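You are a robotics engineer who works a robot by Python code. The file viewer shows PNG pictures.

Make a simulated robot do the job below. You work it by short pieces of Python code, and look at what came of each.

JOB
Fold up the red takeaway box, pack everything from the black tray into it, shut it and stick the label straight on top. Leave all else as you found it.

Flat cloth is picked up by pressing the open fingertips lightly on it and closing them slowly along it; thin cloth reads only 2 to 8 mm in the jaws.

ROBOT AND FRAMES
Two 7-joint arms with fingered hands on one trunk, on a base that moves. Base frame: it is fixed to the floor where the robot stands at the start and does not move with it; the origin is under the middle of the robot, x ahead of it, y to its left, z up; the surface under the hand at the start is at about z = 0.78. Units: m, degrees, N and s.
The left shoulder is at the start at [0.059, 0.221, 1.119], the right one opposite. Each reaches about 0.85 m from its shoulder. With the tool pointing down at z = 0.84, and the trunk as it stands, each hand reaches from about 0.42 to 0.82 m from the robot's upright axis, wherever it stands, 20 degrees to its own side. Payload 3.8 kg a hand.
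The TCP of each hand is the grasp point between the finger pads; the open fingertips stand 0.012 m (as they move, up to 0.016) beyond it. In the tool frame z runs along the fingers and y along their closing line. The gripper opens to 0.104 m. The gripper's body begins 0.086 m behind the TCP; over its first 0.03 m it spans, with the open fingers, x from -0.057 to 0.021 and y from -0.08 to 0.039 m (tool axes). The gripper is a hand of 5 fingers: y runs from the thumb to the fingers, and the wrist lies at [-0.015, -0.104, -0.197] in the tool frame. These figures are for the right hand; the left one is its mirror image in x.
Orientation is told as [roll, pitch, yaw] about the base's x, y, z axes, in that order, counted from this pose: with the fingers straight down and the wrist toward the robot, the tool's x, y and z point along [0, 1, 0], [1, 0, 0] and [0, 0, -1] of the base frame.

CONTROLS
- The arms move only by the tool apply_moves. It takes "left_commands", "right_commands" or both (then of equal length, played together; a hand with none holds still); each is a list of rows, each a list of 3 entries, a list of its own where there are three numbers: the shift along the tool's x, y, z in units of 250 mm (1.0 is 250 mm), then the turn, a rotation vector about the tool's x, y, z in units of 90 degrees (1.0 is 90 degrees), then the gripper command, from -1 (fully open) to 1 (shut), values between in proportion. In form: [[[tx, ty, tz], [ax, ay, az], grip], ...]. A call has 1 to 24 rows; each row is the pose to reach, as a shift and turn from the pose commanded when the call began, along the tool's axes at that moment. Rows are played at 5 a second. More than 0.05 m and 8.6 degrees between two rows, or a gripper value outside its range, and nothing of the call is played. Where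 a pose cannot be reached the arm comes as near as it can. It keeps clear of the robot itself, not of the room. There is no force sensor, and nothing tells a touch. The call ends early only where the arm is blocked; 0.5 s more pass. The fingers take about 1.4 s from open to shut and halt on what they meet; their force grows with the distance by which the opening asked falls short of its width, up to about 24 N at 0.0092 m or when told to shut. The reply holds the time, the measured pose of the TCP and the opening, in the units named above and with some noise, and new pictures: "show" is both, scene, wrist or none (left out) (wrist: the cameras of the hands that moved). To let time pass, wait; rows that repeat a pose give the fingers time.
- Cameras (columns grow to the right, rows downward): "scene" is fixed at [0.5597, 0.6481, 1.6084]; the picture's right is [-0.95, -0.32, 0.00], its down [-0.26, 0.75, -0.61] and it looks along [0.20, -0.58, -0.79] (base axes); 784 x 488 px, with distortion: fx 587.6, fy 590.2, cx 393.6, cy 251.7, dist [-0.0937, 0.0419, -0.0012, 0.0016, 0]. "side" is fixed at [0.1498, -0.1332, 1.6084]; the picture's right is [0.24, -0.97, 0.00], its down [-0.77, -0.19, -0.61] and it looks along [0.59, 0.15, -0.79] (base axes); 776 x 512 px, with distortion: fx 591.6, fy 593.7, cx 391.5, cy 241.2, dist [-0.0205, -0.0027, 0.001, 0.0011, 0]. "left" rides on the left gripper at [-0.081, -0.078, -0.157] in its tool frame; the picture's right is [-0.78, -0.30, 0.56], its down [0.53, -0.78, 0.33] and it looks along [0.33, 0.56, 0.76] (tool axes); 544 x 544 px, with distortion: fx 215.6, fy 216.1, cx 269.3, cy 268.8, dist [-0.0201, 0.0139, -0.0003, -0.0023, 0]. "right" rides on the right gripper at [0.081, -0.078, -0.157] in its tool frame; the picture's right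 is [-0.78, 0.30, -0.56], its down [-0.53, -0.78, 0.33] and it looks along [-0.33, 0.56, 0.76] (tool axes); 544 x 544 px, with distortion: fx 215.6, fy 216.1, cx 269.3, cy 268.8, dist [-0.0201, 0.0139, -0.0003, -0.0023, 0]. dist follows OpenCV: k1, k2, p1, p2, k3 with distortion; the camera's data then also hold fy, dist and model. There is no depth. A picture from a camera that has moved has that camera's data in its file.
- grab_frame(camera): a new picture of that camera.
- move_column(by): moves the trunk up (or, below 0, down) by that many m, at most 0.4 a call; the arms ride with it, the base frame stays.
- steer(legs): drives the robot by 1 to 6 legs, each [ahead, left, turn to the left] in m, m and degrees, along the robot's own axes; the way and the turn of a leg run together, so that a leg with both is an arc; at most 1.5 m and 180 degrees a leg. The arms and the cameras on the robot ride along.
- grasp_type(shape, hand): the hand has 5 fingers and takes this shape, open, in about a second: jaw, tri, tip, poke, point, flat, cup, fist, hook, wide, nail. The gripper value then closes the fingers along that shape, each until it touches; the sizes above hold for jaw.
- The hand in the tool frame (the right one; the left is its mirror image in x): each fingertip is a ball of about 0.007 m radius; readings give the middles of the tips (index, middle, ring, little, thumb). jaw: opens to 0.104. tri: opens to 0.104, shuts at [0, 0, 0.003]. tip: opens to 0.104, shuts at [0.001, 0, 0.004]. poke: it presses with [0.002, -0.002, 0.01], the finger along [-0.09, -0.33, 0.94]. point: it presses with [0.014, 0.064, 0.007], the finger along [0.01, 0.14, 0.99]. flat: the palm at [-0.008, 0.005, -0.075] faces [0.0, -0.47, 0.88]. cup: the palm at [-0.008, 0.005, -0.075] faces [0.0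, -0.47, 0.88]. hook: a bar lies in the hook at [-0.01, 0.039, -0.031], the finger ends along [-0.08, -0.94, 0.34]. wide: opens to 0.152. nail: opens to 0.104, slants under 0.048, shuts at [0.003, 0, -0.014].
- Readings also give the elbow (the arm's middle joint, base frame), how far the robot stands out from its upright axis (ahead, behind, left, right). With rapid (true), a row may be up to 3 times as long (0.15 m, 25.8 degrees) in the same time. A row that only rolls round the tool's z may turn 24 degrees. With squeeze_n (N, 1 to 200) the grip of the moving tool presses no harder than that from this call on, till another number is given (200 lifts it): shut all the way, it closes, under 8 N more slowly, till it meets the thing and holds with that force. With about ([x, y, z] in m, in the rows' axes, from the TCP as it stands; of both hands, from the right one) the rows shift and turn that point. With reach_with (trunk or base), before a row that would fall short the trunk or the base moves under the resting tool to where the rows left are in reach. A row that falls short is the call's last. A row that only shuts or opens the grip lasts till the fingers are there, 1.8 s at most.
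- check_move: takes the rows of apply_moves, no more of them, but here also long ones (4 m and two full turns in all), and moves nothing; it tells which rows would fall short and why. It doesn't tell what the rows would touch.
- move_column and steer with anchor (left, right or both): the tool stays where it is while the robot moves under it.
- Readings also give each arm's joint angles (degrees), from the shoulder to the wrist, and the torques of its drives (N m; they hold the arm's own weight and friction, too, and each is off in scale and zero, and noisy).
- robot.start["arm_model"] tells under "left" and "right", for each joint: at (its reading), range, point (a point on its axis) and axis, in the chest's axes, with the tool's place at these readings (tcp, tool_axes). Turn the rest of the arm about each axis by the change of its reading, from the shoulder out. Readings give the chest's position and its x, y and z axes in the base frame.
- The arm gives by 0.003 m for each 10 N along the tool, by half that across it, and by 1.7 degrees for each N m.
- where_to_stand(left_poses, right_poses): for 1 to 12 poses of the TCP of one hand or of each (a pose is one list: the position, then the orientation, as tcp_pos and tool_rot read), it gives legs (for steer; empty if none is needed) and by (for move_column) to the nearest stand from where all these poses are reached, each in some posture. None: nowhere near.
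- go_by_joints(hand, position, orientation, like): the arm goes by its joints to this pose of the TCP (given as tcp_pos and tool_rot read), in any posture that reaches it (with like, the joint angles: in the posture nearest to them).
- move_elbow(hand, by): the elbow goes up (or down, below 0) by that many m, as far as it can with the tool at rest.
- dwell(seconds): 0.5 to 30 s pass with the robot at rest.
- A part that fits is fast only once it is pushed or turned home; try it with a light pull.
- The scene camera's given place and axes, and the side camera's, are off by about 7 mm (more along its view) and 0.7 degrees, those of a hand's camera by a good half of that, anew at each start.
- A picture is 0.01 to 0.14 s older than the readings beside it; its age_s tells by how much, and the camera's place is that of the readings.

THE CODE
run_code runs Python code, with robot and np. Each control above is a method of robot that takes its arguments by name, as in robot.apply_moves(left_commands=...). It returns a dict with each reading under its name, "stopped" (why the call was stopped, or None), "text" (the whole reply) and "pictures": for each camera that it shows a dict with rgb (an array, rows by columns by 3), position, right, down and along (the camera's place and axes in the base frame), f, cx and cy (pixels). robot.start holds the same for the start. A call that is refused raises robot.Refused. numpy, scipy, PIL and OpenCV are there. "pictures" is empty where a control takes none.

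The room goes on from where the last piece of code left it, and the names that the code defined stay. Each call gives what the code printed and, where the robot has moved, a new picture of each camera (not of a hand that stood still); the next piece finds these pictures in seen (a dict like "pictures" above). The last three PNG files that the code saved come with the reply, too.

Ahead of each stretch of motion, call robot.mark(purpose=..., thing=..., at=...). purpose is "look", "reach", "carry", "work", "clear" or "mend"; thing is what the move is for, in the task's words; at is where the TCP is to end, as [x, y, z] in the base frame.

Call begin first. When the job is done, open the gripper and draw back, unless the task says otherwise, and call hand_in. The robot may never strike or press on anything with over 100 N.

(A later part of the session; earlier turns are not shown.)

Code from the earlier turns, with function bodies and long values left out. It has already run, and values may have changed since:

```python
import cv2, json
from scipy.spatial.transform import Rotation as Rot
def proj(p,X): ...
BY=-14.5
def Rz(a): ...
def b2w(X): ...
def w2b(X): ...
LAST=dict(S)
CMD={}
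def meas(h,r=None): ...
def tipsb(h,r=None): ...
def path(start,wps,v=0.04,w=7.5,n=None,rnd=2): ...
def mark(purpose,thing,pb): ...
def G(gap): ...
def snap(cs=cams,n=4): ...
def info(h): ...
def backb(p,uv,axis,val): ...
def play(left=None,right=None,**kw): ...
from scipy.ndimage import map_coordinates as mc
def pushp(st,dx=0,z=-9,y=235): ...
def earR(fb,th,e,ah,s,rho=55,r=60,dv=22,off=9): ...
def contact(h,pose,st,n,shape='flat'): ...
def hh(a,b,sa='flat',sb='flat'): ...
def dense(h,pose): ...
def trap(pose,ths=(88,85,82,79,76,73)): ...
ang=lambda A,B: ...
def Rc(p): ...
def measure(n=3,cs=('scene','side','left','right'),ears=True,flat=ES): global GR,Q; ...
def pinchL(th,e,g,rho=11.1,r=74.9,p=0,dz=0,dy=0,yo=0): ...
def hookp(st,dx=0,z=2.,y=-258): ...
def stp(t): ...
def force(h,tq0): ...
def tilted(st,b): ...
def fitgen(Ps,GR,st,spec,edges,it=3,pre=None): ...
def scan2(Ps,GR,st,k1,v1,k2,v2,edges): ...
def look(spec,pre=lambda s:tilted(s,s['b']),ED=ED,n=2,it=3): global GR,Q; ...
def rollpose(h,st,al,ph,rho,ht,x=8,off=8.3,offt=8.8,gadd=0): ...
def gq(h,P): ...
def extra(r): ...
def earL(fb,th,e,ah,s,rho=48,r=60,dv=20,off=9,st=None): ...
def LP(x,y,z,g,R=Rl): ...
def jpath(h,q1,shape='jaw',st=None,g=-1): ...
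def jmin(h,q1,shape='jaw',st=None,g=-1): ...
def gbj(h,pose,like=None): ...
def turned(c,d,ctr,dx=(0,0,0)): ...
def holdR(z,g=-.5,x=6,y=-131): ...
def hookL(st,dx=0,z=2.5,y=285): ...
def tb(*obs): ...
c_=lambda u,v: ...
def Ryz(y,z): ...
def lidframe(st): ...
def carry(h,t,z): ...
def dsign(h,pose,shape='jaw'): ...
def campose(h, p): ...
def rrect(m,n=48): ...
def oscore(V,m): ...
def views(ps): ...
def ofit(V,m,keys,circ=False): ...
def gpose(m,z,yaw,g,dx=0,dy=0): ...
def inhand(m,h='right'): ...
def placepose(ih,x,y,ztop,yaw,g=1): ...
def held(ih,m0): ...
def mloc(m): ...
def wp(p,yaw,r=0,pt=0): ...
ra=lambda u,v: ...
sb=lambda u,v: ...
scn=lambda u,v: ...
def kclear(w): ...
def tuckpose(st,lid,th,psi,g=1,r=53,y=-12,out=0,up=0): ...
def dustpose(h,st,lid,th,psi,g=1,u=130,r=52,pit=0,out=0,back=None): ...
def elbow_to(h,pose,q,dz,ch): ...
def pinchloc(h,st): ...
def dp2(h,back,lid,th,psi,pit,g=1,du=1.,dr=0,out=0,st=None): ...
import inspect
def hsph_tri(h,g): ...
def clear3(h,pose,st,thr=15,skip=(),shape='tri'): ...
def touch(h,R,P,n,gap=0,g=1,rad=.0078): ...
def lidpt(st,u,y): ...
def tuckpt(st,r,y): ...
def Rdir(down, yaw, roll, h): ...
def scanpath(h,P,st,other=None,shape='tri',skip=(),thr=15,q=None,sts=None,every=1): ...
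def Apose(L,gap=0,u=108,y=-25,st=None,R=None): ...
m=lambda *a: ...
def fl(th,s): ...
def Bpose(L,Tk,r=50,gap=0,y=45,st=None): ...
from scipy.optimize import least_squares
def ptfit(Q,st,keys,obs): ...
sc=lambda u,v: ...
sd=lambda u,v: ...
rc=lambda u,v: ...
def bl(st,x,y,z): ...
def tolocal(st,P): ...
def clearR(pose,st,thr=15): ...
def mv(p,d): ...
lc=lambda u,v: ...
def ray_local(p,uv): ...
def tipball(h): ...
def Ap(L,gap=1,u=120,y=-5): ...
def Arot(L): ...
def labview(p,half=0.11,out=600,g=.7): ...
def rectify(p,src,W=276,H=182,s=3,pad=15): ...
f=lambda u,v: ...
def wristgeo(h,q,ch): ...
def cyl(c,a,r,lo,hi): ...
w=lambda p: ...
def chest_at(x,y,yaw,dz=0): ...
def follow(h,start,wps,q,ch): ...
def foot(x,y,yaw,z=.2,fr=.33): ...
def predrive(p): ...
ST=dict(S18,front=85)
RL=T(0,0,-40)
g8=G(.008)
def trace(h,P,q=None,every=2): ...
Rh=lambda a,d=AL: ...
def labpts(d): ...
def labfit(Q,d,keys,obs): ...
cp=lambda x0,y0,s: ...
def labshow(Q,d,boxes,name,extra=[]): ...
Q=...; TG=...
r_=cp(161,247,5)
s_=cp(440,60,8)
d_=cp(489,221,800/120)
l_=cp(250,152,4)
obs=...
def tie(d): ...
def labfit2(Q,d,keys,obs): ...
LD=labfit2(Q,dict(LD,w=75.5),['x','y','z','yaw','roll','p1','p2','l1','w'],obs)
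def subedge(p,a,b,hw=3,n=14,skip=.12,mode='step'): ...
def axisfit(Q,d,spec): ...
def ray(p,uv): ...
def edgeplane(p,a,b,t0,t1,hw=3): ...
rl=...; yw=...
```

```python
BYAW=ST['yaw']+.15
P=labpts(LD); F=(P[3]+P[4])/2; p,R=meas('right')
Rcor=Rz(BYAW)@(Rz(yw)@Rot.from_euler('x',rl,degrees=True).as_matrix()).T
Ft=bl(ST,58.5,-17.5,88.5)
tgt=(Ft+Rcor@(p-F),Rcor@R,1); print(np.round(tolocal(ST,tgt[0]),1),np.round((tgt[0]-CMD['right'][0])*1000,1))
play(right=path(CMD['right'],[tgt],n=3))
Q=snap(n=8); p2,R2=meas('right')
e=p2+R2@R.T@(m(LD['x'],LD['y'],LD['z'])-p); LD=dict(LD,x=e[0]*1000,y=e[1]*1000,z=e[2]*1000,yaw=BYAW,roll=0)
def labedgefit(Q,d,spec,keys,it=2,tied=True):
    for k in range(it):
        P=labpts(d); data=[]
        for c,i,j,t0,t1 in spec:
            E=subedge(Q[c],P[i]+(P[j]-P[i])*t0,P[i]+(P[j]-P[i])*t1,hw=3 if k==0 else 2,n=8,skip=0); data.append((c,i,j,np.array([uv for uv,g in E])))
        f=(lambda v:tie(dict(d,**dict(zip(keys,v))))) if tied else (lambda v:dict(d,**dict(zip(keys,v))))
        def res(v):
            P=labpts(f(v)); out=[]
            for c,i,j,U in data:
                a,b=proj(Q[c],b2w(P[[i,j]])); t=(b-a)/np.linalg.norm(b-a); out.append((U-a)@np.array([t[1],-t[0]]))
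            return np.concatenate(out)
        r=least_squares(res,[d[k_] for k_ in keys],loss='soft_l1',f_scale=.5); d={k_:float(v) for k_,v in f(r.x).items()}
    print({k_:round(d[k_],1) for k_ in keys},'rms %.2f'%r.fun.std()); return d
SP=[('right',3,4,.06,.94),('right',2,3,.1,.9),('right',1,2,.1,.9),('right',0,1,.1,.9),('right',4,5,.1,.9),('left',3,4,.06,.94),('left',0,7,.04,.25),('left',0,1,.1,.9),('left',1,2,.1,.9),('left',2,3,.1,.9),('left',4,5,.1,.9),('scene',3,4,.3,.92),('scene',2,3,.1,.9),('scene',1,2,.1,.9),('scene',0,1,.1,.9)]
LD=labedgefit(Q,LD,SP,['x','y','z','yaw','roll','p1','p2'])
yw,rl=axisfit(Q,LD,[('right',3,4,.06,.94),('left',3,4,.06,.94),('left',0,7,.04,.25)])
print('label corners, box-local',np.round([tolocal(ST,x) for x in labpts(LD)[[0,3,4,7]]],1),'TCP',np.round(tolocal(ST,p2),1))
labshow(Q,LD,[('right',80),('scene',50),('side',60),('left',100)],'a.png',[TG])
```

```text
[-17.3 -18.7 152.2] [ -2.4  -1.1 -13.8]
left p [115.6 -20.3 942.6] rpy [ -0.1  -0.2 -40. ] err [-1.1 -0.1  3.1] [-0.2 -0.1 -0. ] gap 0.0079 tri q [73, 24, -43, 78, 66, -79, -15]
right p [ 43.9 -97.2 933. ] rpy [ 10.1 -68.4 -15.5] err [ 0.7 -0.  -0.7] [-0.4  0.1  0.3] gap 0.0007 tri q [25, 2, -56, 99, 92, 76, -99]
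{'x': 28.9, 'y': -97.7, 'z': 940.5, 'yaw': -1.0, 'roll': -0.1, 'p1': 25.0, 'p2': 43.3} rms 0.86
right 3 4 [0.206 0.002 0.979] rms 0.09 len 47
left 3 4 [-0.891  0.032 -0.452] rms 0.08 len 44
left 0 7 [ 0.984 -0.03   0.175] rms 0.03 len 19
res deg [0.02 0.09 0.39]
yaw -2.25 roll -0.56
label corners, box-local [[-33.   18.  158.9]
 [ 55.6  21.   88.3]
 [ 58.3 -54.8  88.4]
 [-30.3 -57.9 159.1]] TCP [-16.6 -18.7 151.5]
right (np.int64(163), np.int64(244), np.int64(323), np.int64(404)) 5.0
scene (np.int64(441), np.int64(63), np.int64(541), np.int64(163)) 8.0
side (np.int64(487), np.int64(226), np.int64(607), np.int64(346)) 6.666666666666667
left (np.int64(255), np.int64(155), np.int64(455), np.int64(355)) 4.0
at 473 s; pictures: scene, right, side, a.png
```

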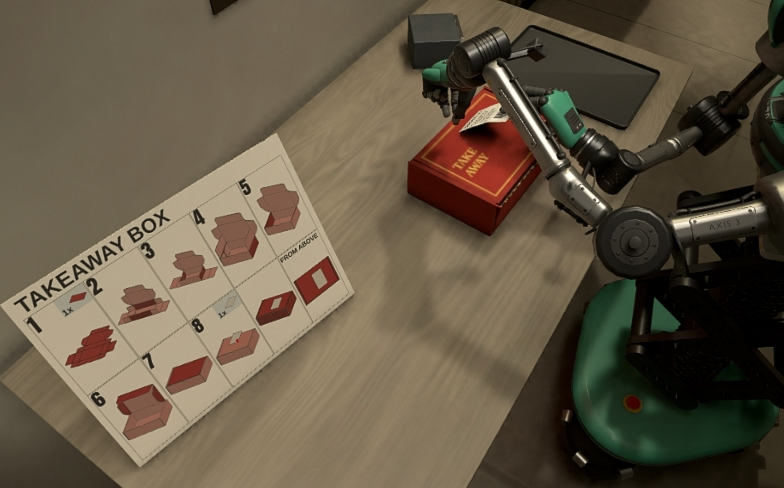

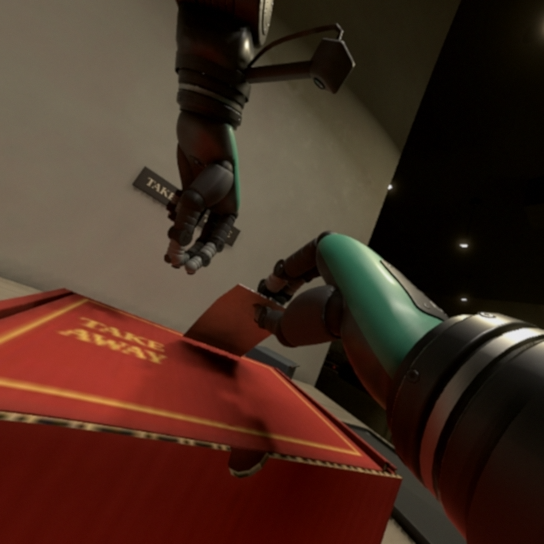

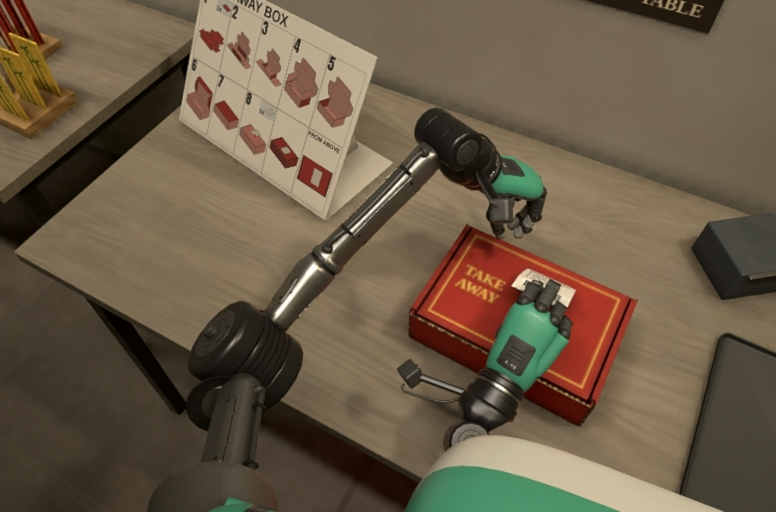

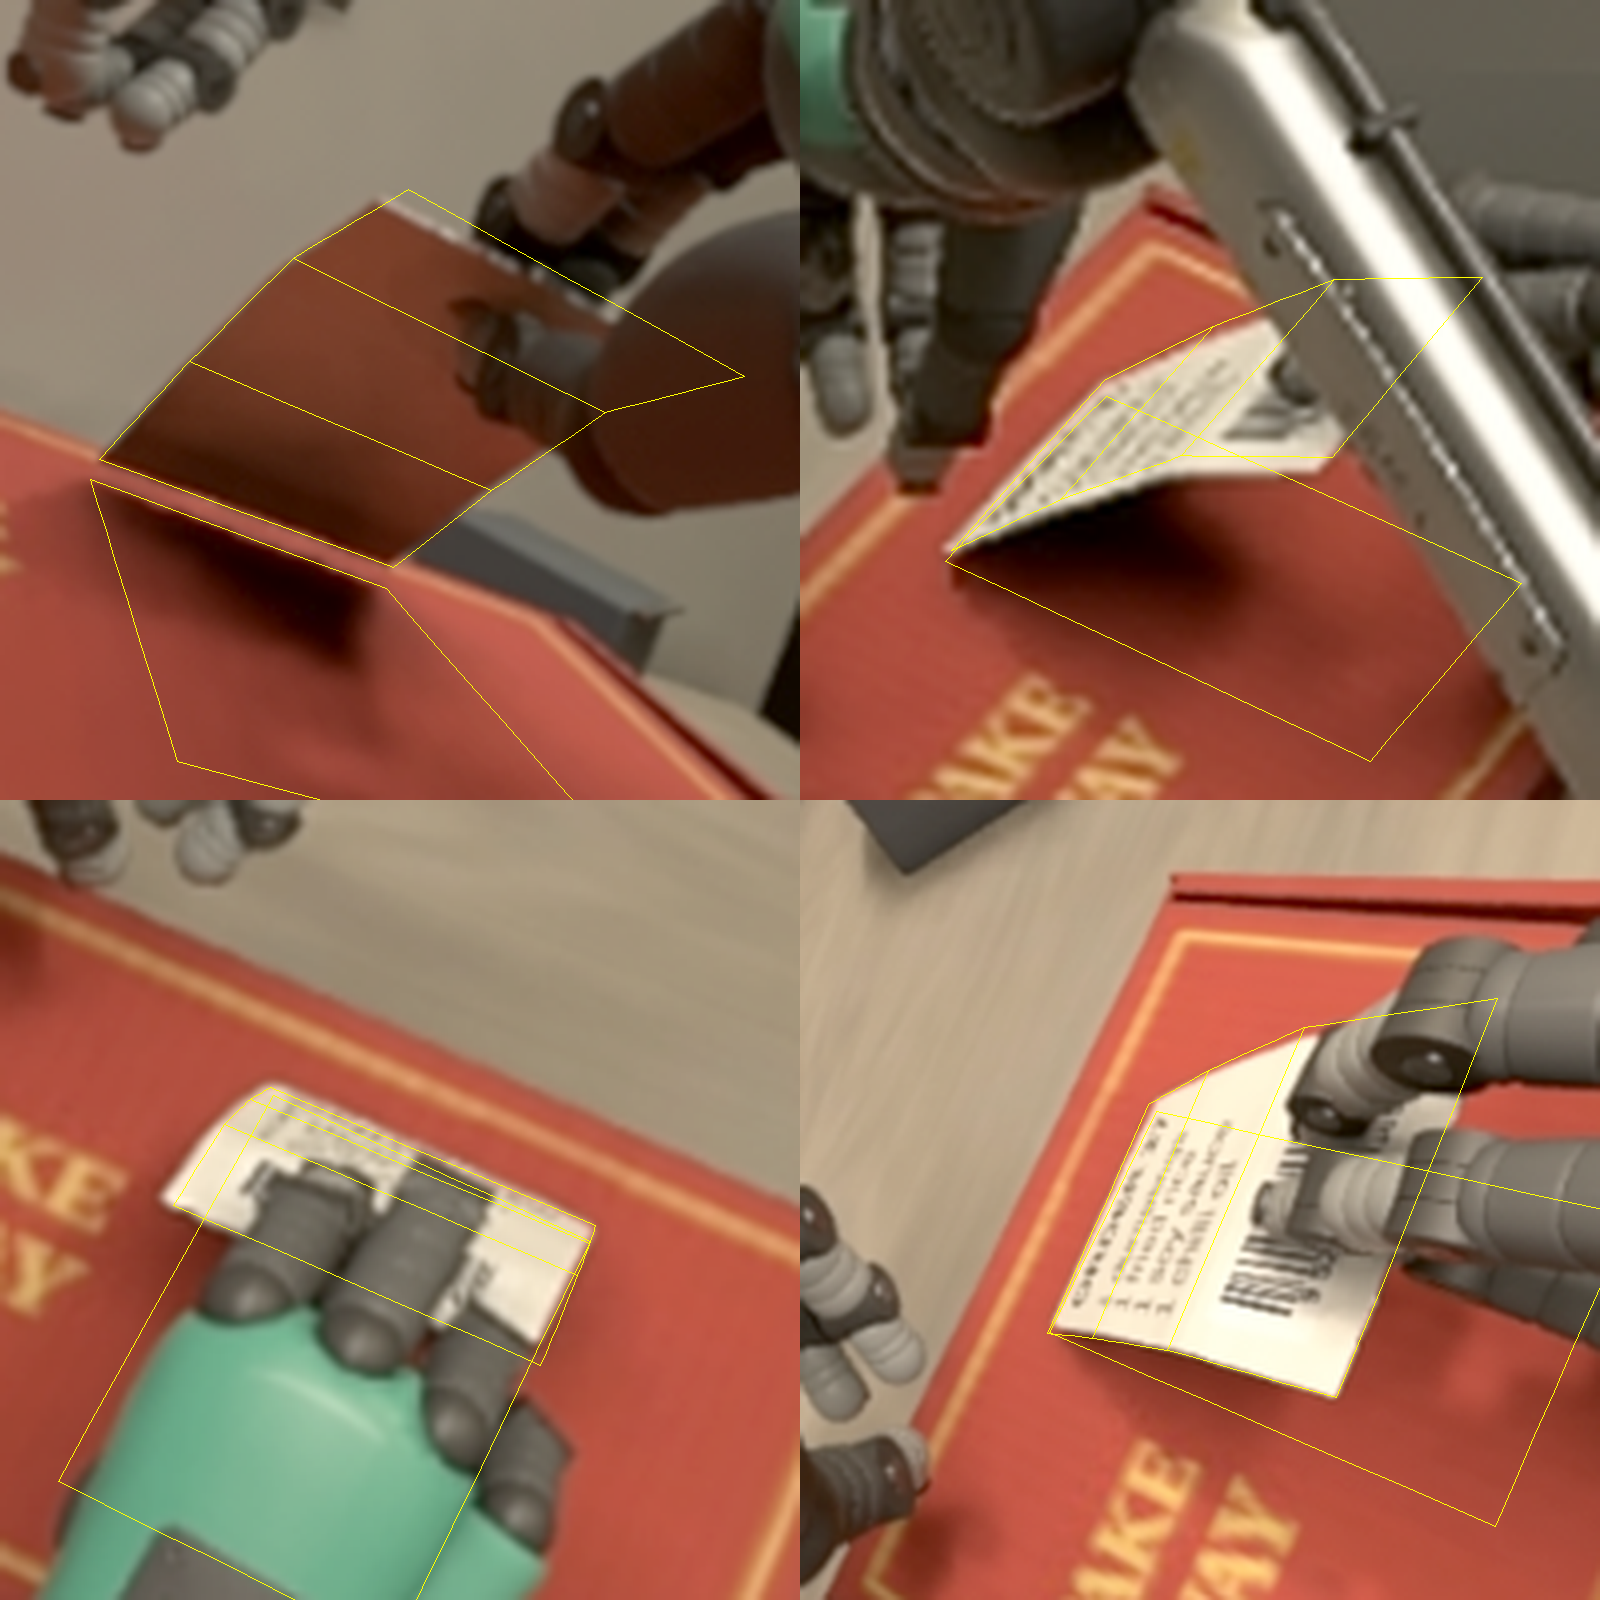

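```python
from scipy.optimize import fsolve
def shape(n,p1=24.,k=None,l=38.3):
    def f(v):
        p2,p3=np.radians(v); M2=(l/2-n*l)*np.cos(p3); M1=l/2*np.cos(p2)+l*np.cos(p2)+l/2*np.cos(p3)-n*l*(np.cos(p2)+np.cos(p3))
        return [v[0]-p1-M1/3.3,v[1]-v[0]-M2/3.3]
    p2,p3=fsolve(f,[40,45]); r=np.radians; return 20*np.cos(r(p1))+l*(np.cos(r(p2))+np.cos(r(p3))),20*np.sin(r(p1))+l*(np.sin(r(p2))+np.sin(r(p3)))+2,p2,p3
S_=np.array([shape(n) for n in np.linspace(0,1.5,16)]); print(np.round(S_[::3],1))
c=CMD['right']; Rf=Rz(-.6)@Rot.from_rotvec(np.radians(.4)*bl(ST,1000,0,0)/np.linalg.norm(bl(ST,1000,0,0))*0+[np.radians(.4),0,0]).as_matrix()@c[1]
off=np.array([-.7,0.,0.5])
PR=[]
for h_,drag in ((61,.5),(55,1),(48,1.3),(41,1.5),(34,1.5),(28,1.5),(23,1.5)):
    D=np.interp(h_,S_[::-1,1],S_[::-1,0])-(S_[0,0]-73.6)
    PR.append((bl(ST,*(np.array([57.3-D-drag,-18.0,84+h_])+off*[1,1,0])),Rf,1))
print([np.round(tolocal(ST,p[0]),1).tolist() for p in PR]); print(clear3('right',PR[-1],ST,25),clear3('right',(PR[-1][0],Rf,G(.014)),ST,25))
trace('right',PR,every=6)
```

```text
[[74.  62.6 41.2 45.3]
 [78.8 57.1 36.9 38.8]
 [83.7 50.  31.9 30.9]
 [88.3 41.  25.9 21.6]
 [92.  30.3 19.3 11.4]
 [94.  18.9 12.4  0.8]]
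[[-18.9, -18.0, 145.0], [-24.3, -18.0, 139.0], [-29.1, -18.0, 132.0], [-32.8, -18.0, 125.0], [-35.4, -18.0, 118.0], [-37.0, -18.0, 112.0], [-37.9, -18.0, 107.0]]
{'front': 'thumb 2', 'lid': 'thumb 8', 'tuck': 'thumb 8'} {'front': 'thumb -0', 'lid': 'thumb 4', 'tuck': 'thumb 5'}
0 [ 42 -96 926] [ 25   1 -57  97  91  77 -97] e0 elb [-0.29 -0.39  0.85] wr [-0.18 -0.08  0.9 ]
6 [ 23 -95 888] [ 23   2 -59  94  88  79 -91] e0 elb [-0.3  -0.39  0.84] wr [-0.2  -0.08  0.86]
max joint step 2
at 473 s; pictures: none, as the robot has not moved
```

```python
eyb=lidframe(ST)[2]
PR=[(p,Rot.from_rotvec(eyb*np.radians(a)).as_matrix()@R,g) for (p,R,g),a in zip(PR[:6],(0,0,.5,1,2,3))]
PR[-1]=(PR[-1][0]+m(0,0,-1),PR[-1][1],1)
print(np.degrees(np.arcsin(-PR[-1][1][2,2])),clear3('right',PR[-1],ST,25),clear3('right',(PR[-1][0],PR[-1][1],G(.014)),ST,25))
mark('carry','label',PR[-1][0])
play(right=PR); info('right')
Q=snap(n=8); p2,R2=meas('right'); print('TCP',np.round(tolocal(ST,p2),1))
e=p2+m(-16,1,5); LD=dict(LD,x=e[0]*1000,y=e[1]*1000,z=e[2]*1000,yaw=BYAW,roll=0,p1=27,p2=18,p3=7)
labshow(Q,LD,[('right',80),('scene',50),('side',60),('left',100)],'a.png',[TG])
```

```text
24.243457674429852 {'front': 'thumb 9', 'lid': 'thumb 14', 'tuck': 'thumb 14'} {'front': 'thumb 7', 'lid': 'thumb 8', 'tuck': 'thumb 11'}
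left p [115.5 -20.4 942.5] rpy [ -0.1  -0.2 -40. ] err [-1.2 -0.2  3. ] [-0.2 -0.1 -0. ] gap 0.0079 tri q [73, 24, -43, 78, 66, -79, -15]
right p [ 25.2 -97.  891.4] rpy [  9.8 -65.5 -16.3] err [ 1.5 -1.5 -1.1] [-0.3 -0.1 -0.1] gap 0.0 tri q [22, 1, -58, 96, 90, 78, -95]
right tips_tool [[8.9, 3.9, 3.4], [-9.1, 5.6, 3.1], [-24.9, -4.2, -65.9], [-37.5, -5.7, -69.4], [0.1, -5.6, 1.7]] 
   tips [[31.0, -88.9, 894.2], [29.1, -106.9, 894.6], [-39.5, -115.3, 912.8], [-44.9, -127.3, 911.9], [24.5, -96.4, 885.6]] 
   tq [7.57, -6.54, 1.47, 6.41, -1.05, -0.13, -0.01]
TCP [-35.4 -19.4 109.9]
right (np.int64(165), np.int64(234), np.int64(325), np.int64(394)) 5.0
scene (np.int64(445), np.int64(79), np.int64(545), np.int64(179)) 8.0
side (np.int64(479), np.int64(245), np.int64(599), np.int64(365)) 6.666666666666667
left (np.int64(275), np.int64(170), np.int64(475), np.int64(370)) 4.0
at 475 s; pictures: scene, right, side, a.png
```

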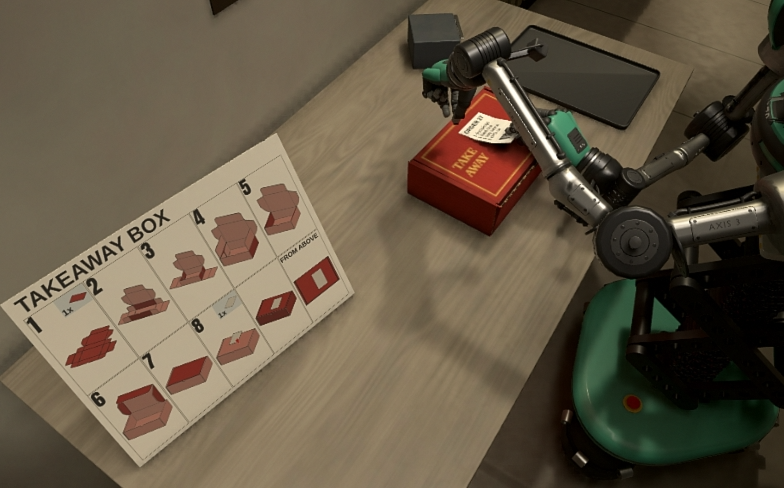

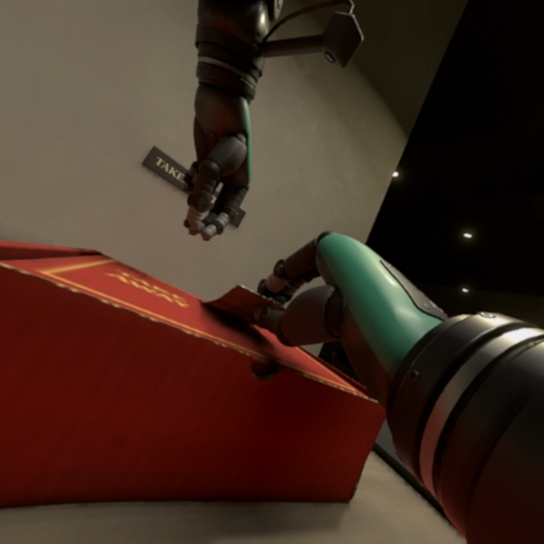

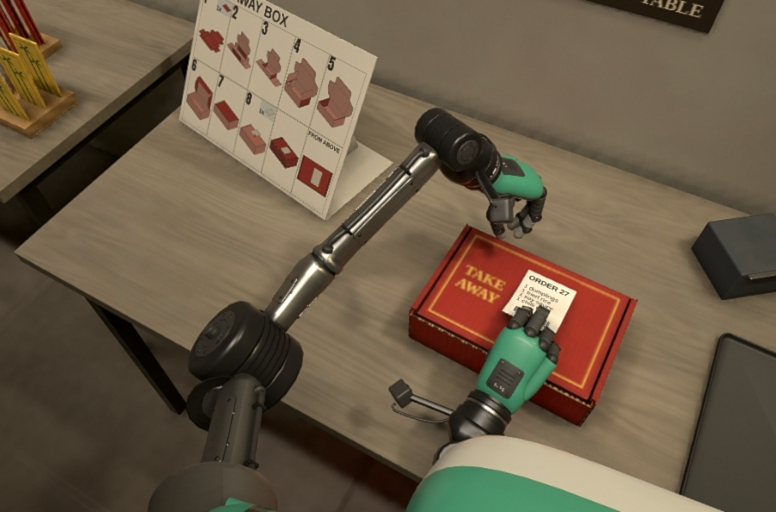

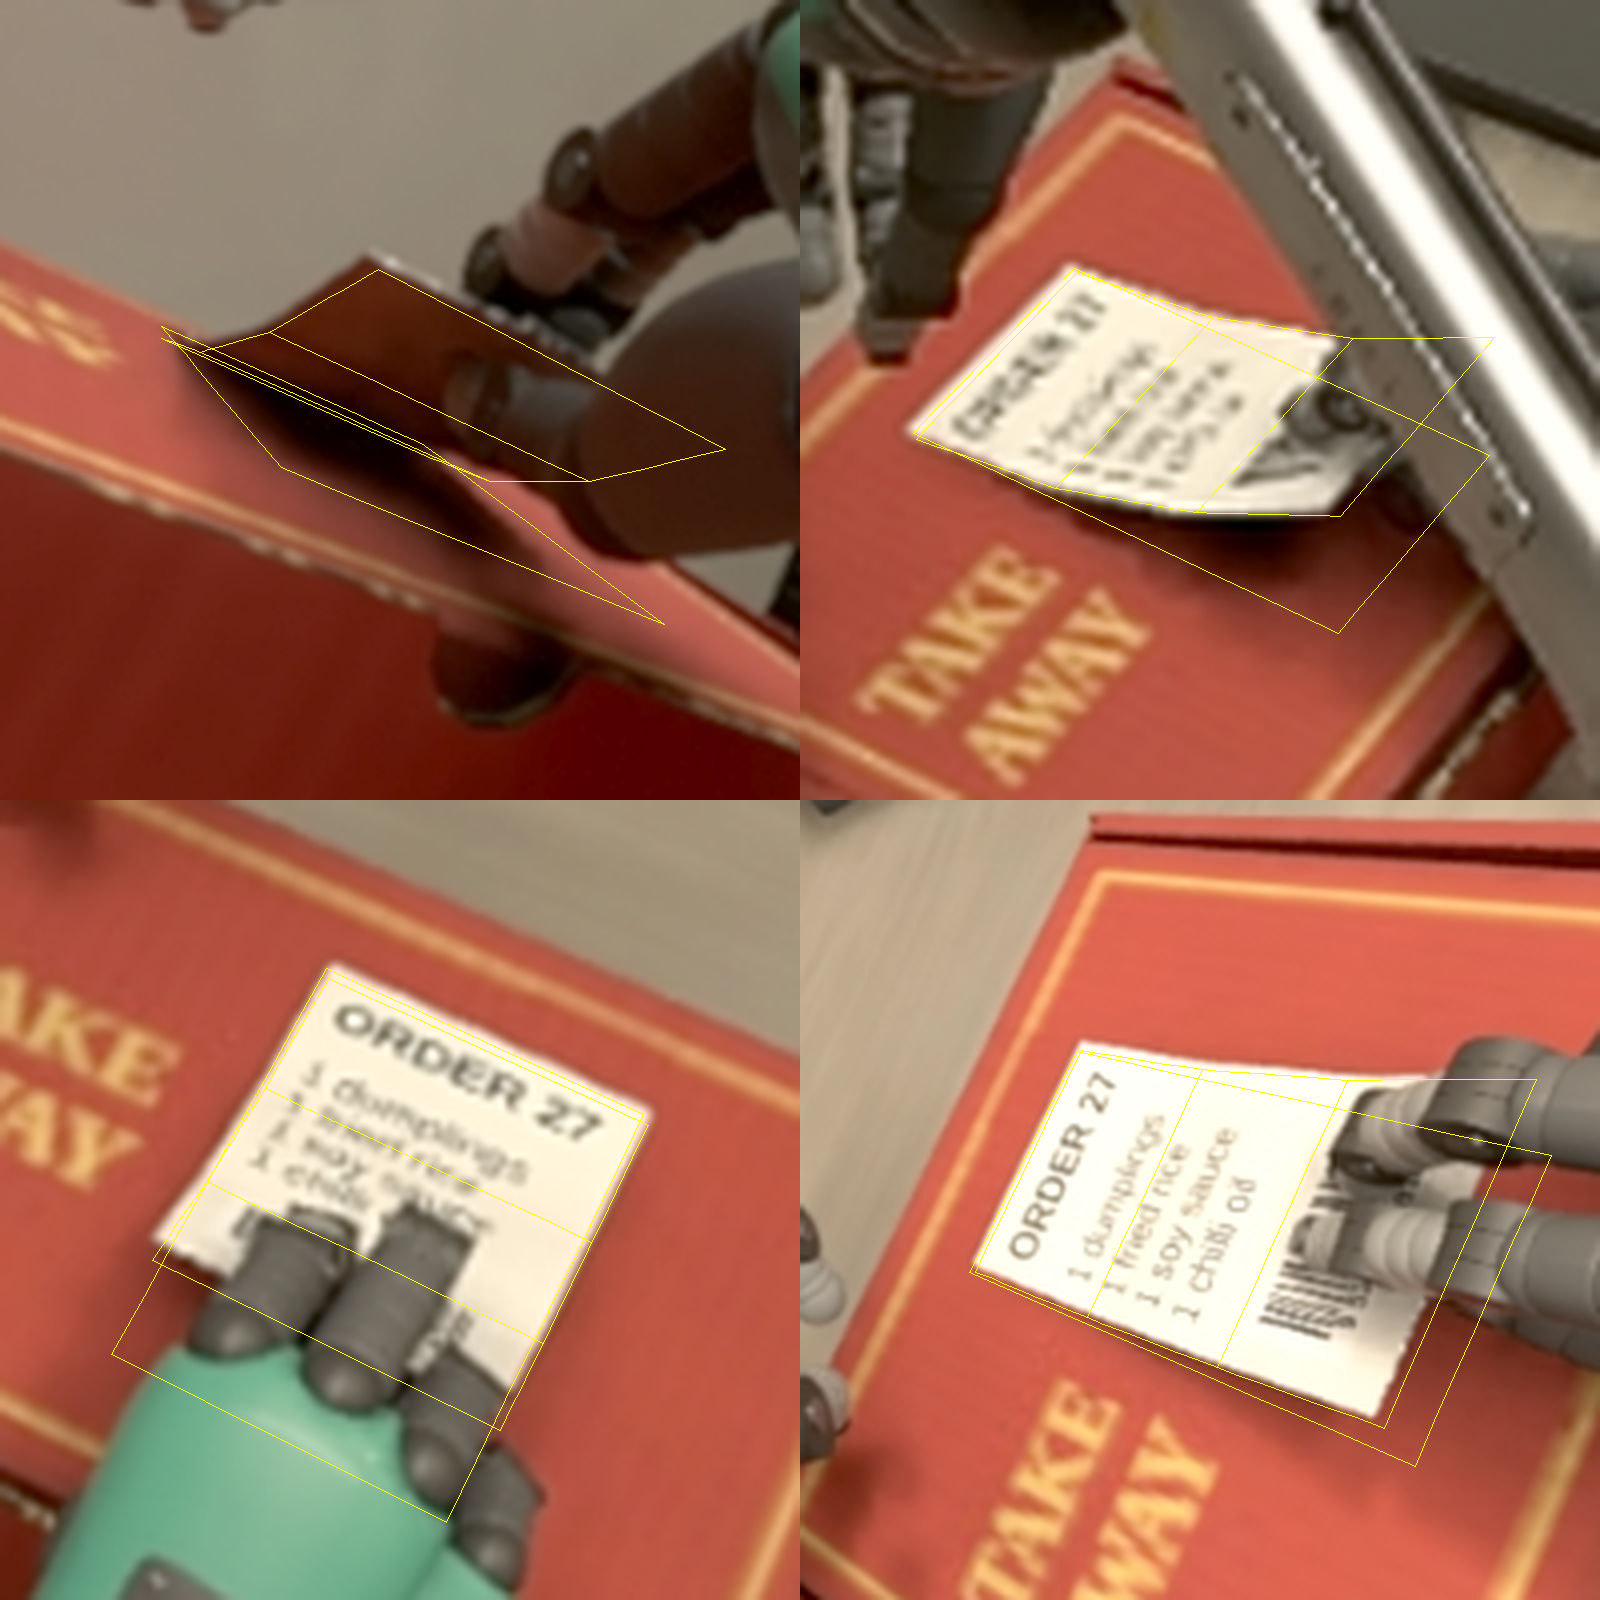

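```python
def lz(x,y,dz=0): return bl(ST,x,y,84.25+dz-(91-x)*np.radians(ST['lid']-90))
def onlid(p,uv,dz=0):
    X=backb(p,uv,2,.865); X=backb(p,uv,2,lz(*tolocal(ST,X)[:2],dz)[2]); return tolocal(ST,X)[:2]
def lidline(p,a,b,mode,dz=0,hw=4,n=24,thr=12):
    E=subedge(p,lz(*a,dz),lz(*b,dz),hw=hw,n=n,skip=0,mode=mode); gs=np.array([g for _,g in E]); pts=np.array([onlid(p,uv,dz) for uv,g in E if g>.5*np.median(gs)])
    i=0 if abs(a[0]-b[0])<abs(a[1]-b[1]) else 1
    for _ in range(4):
        k=np.polyfit(pts[:,1-i],pts[:,i],1); r=np.abs(pts[:,i]-np.polyval(k,pts[:,1-i]))
        if r.max()<.35 or len(pts)<8: break
        pts=pts[r<np.percentile(r,82)]
    return 'pos %.1f yaw %.2f rms %.2f n %d'%(np.polyval(k,(a[1-i]+b[1-i])/2),np.degrees(k[0])*(-1 if i==0 else 1),r.std(),len(pts))
for c in ('left','side','scene'):
    print(c,'label far',lidline(Q[c],(59,16),(59,-51),'step',.8),'| frame back',lidline(Q[c],(76.5,20 if c=='scene' else 60),(76.5,-110),'ridge'),'| frame left',lidline(Q[c],(70,114.5),(-65,114.5),'ridge'))
```

```text
left label far pos 57.3 yaw -0.32 rms 0.05 n 24 | frame back pos 75.5 yaw 0.23 rms 0.05 n 19 | frame left pos 112.6 yaw 0.21 rms 0.03 n 24
side label far pos 58.8 yaw -0.25 rms 0.05 n 19 | frame back pos 77.3 yaw 0.23 rms 0.06 n 19 | frame left pos 115.6 yaw 0.24 rms 0.02 n 24
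scene label far pos 58.8 yaw -0.60 rms 0.02 n 24 | frame back pos 77.3 yaw 0.41 rms 0.11 n 9 | frame left pos 117.5 yaw -0.07 rms 0.04 n 24
at 475 s; pictures: none, as the robot has not moved
```

```python
def Lp(x,h,y=-17.5): return (lz(x,y,.8+h),RL,g8)
PLf=path(CMD['left'],[Lp(43,42,-8),Lp(41,22)],v=.022)+[Lp(41,17),Lp(41,13),Lp(41,10.5)]
print([hh(p,CMD['right'],'jaw','jaw') for p in PLf]); trace('left',PLf,every=9)
tq0=np.array(LAST['left_joint torques'])
mark('work','label',PLf[-1][0])
play(PLf); info('left'); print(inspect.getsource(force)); print('force',force('left',tq0))
print('tips over label',np.round([tolocal(ST,t) for t in tipsb('left')[[0,1,4]]],1))
Q=snap(n=4); labshow(Q,dict(LD,p2=24,p3=0),[('right',80),('scene',50),('side',60),('left',100)],'a.png')
```

```text
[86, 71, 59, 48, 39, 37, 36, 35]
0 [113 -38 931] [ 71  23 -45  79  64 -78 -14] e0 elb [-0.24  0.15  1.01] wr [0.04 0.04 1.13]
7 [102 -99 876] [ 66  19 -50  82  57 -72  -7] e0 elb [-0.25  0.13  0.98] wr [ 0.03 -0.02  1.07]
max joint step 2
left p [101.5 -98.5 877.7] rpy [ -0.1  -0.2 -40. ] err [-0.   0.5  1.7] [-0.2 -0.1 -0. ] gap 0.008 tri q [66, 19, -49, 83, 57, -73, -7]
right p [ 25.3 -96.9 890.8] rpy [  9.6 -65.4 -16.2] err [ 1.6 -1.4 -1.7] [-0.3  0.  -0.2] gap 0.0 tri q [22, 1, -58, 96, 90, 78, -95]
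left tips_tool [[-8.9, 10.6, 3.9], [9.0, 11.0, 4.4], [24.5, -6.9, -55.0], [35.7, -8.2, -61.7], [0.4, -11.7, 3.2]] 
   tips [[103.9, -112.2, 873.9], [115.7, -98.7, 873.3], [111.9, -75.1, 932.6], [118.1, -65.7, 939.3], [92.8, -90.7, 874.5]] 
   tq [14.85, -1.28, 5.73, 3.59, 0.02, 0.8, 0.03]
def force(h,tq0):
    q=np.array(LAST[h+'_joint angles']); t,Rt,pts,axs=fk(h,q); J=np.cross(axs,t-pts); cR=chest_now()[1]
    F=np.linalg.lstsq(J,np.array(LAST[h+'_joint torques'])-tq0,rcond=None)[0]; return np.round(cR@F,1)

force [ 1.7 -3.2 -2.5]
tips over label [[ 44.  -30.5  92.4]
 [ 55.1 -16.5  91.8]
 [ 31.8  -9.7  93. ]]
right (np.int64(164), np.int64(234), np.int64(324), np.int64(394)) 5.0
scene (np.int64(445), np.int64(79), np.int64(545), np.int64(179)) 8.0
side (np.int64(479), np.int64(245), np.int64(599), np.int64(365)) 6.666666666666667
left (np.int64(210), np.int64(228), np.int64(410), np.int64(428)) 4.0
at 477 s; pictures: scene, left, side, a.png
```

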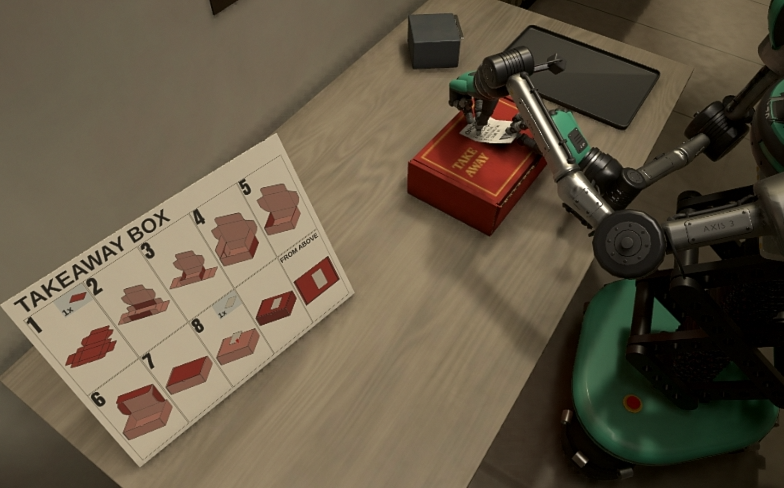

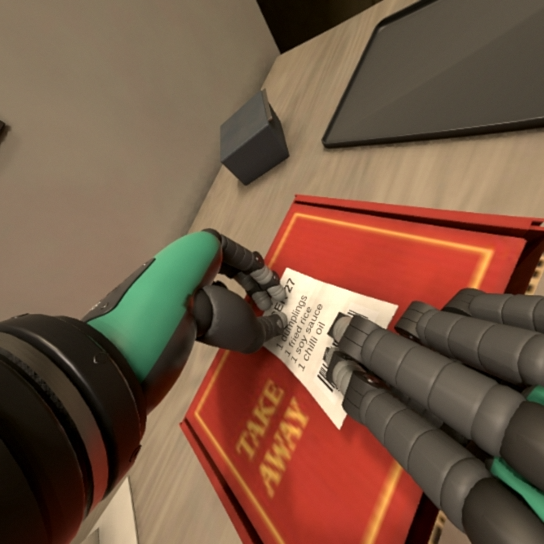

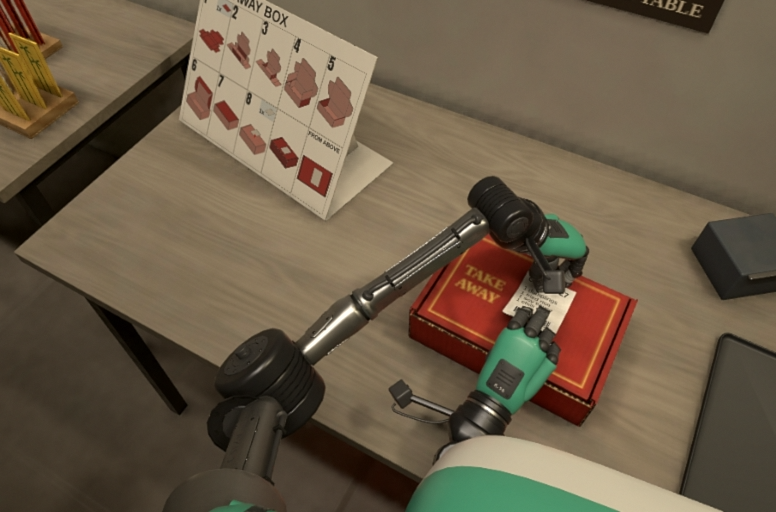

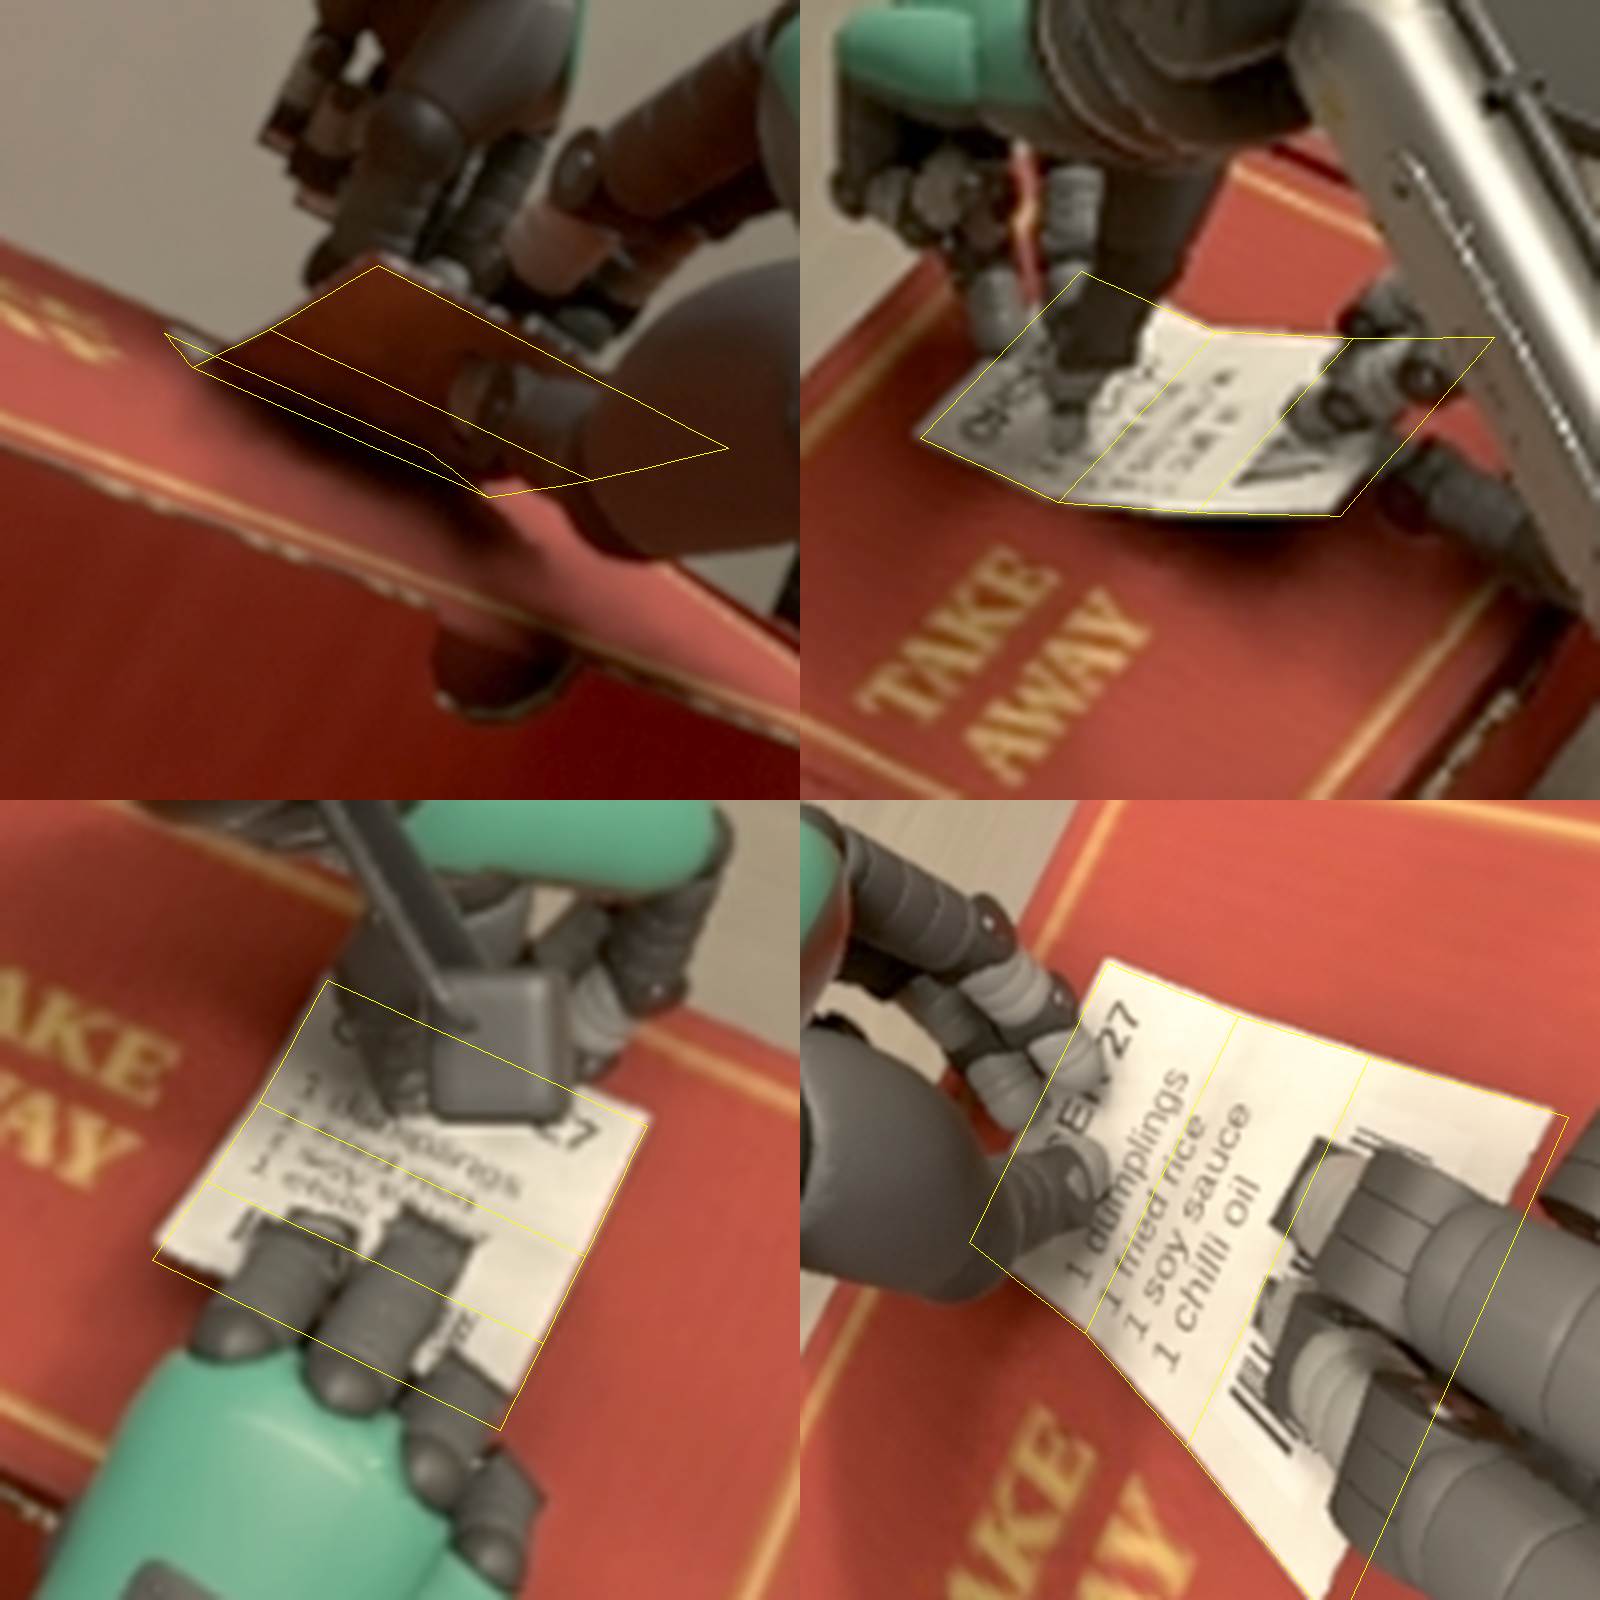

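```python
Q=snap()
labshow(Q,LD,[('right',110),('scene',60),('side',70),('left',130)],'a.png',[TG])
print(force('left',tq0)); print(np.round([tolocal(ST,p) for p in tipsb('left')],1)); print(np.round([tolocal(ST,p) for p in tipsb('right')],1))
print(LD)
```

```text
right (np.int64(134), np.int64(204), np.int64(354), np.int64(424)) 3.6363636363636362
scene (np.int64(435), np.int64(69), np.int64(555), np.int64(189)) 6.666666666666667
side (np.int64(469), np.int64(235), np.int64(609), np.int64(375)) 5.714285714285714
left (np.int64(179), np.int64(198), np.int64(439), np.int64(458)) 3.076923076923077
[ 1.7 -3.2 -2.5]
[[ 44.  -30.5  92.4]
 [ 55.1 -16.5  91.8]
 [ 50.1   6.9 151.1]
 [ 55.8  16.6 157.8]
 [ 31.8  -9.7  93. ]]
[[ -29.9  -11.   112.1]
 [ -30.9  -29.   112.5]
 [ -99.   -40.9  130.8]
 [-103.7  -53.1  130. ]
 [ -36.   -18.7  103.5]]
{'x': np.float64(9.184891170292826), 'y': np.float64(-95.98335556548095), 'z': np.float64(896.4), 'yaw': -2.825000000000001, 'roll': 0, 'p1': 27, 'p2': 18, 'p3': 7, 'l1': 38.550450526432094, 'w': 75.94436642492684}
at 477 s; pictures: a.png
```

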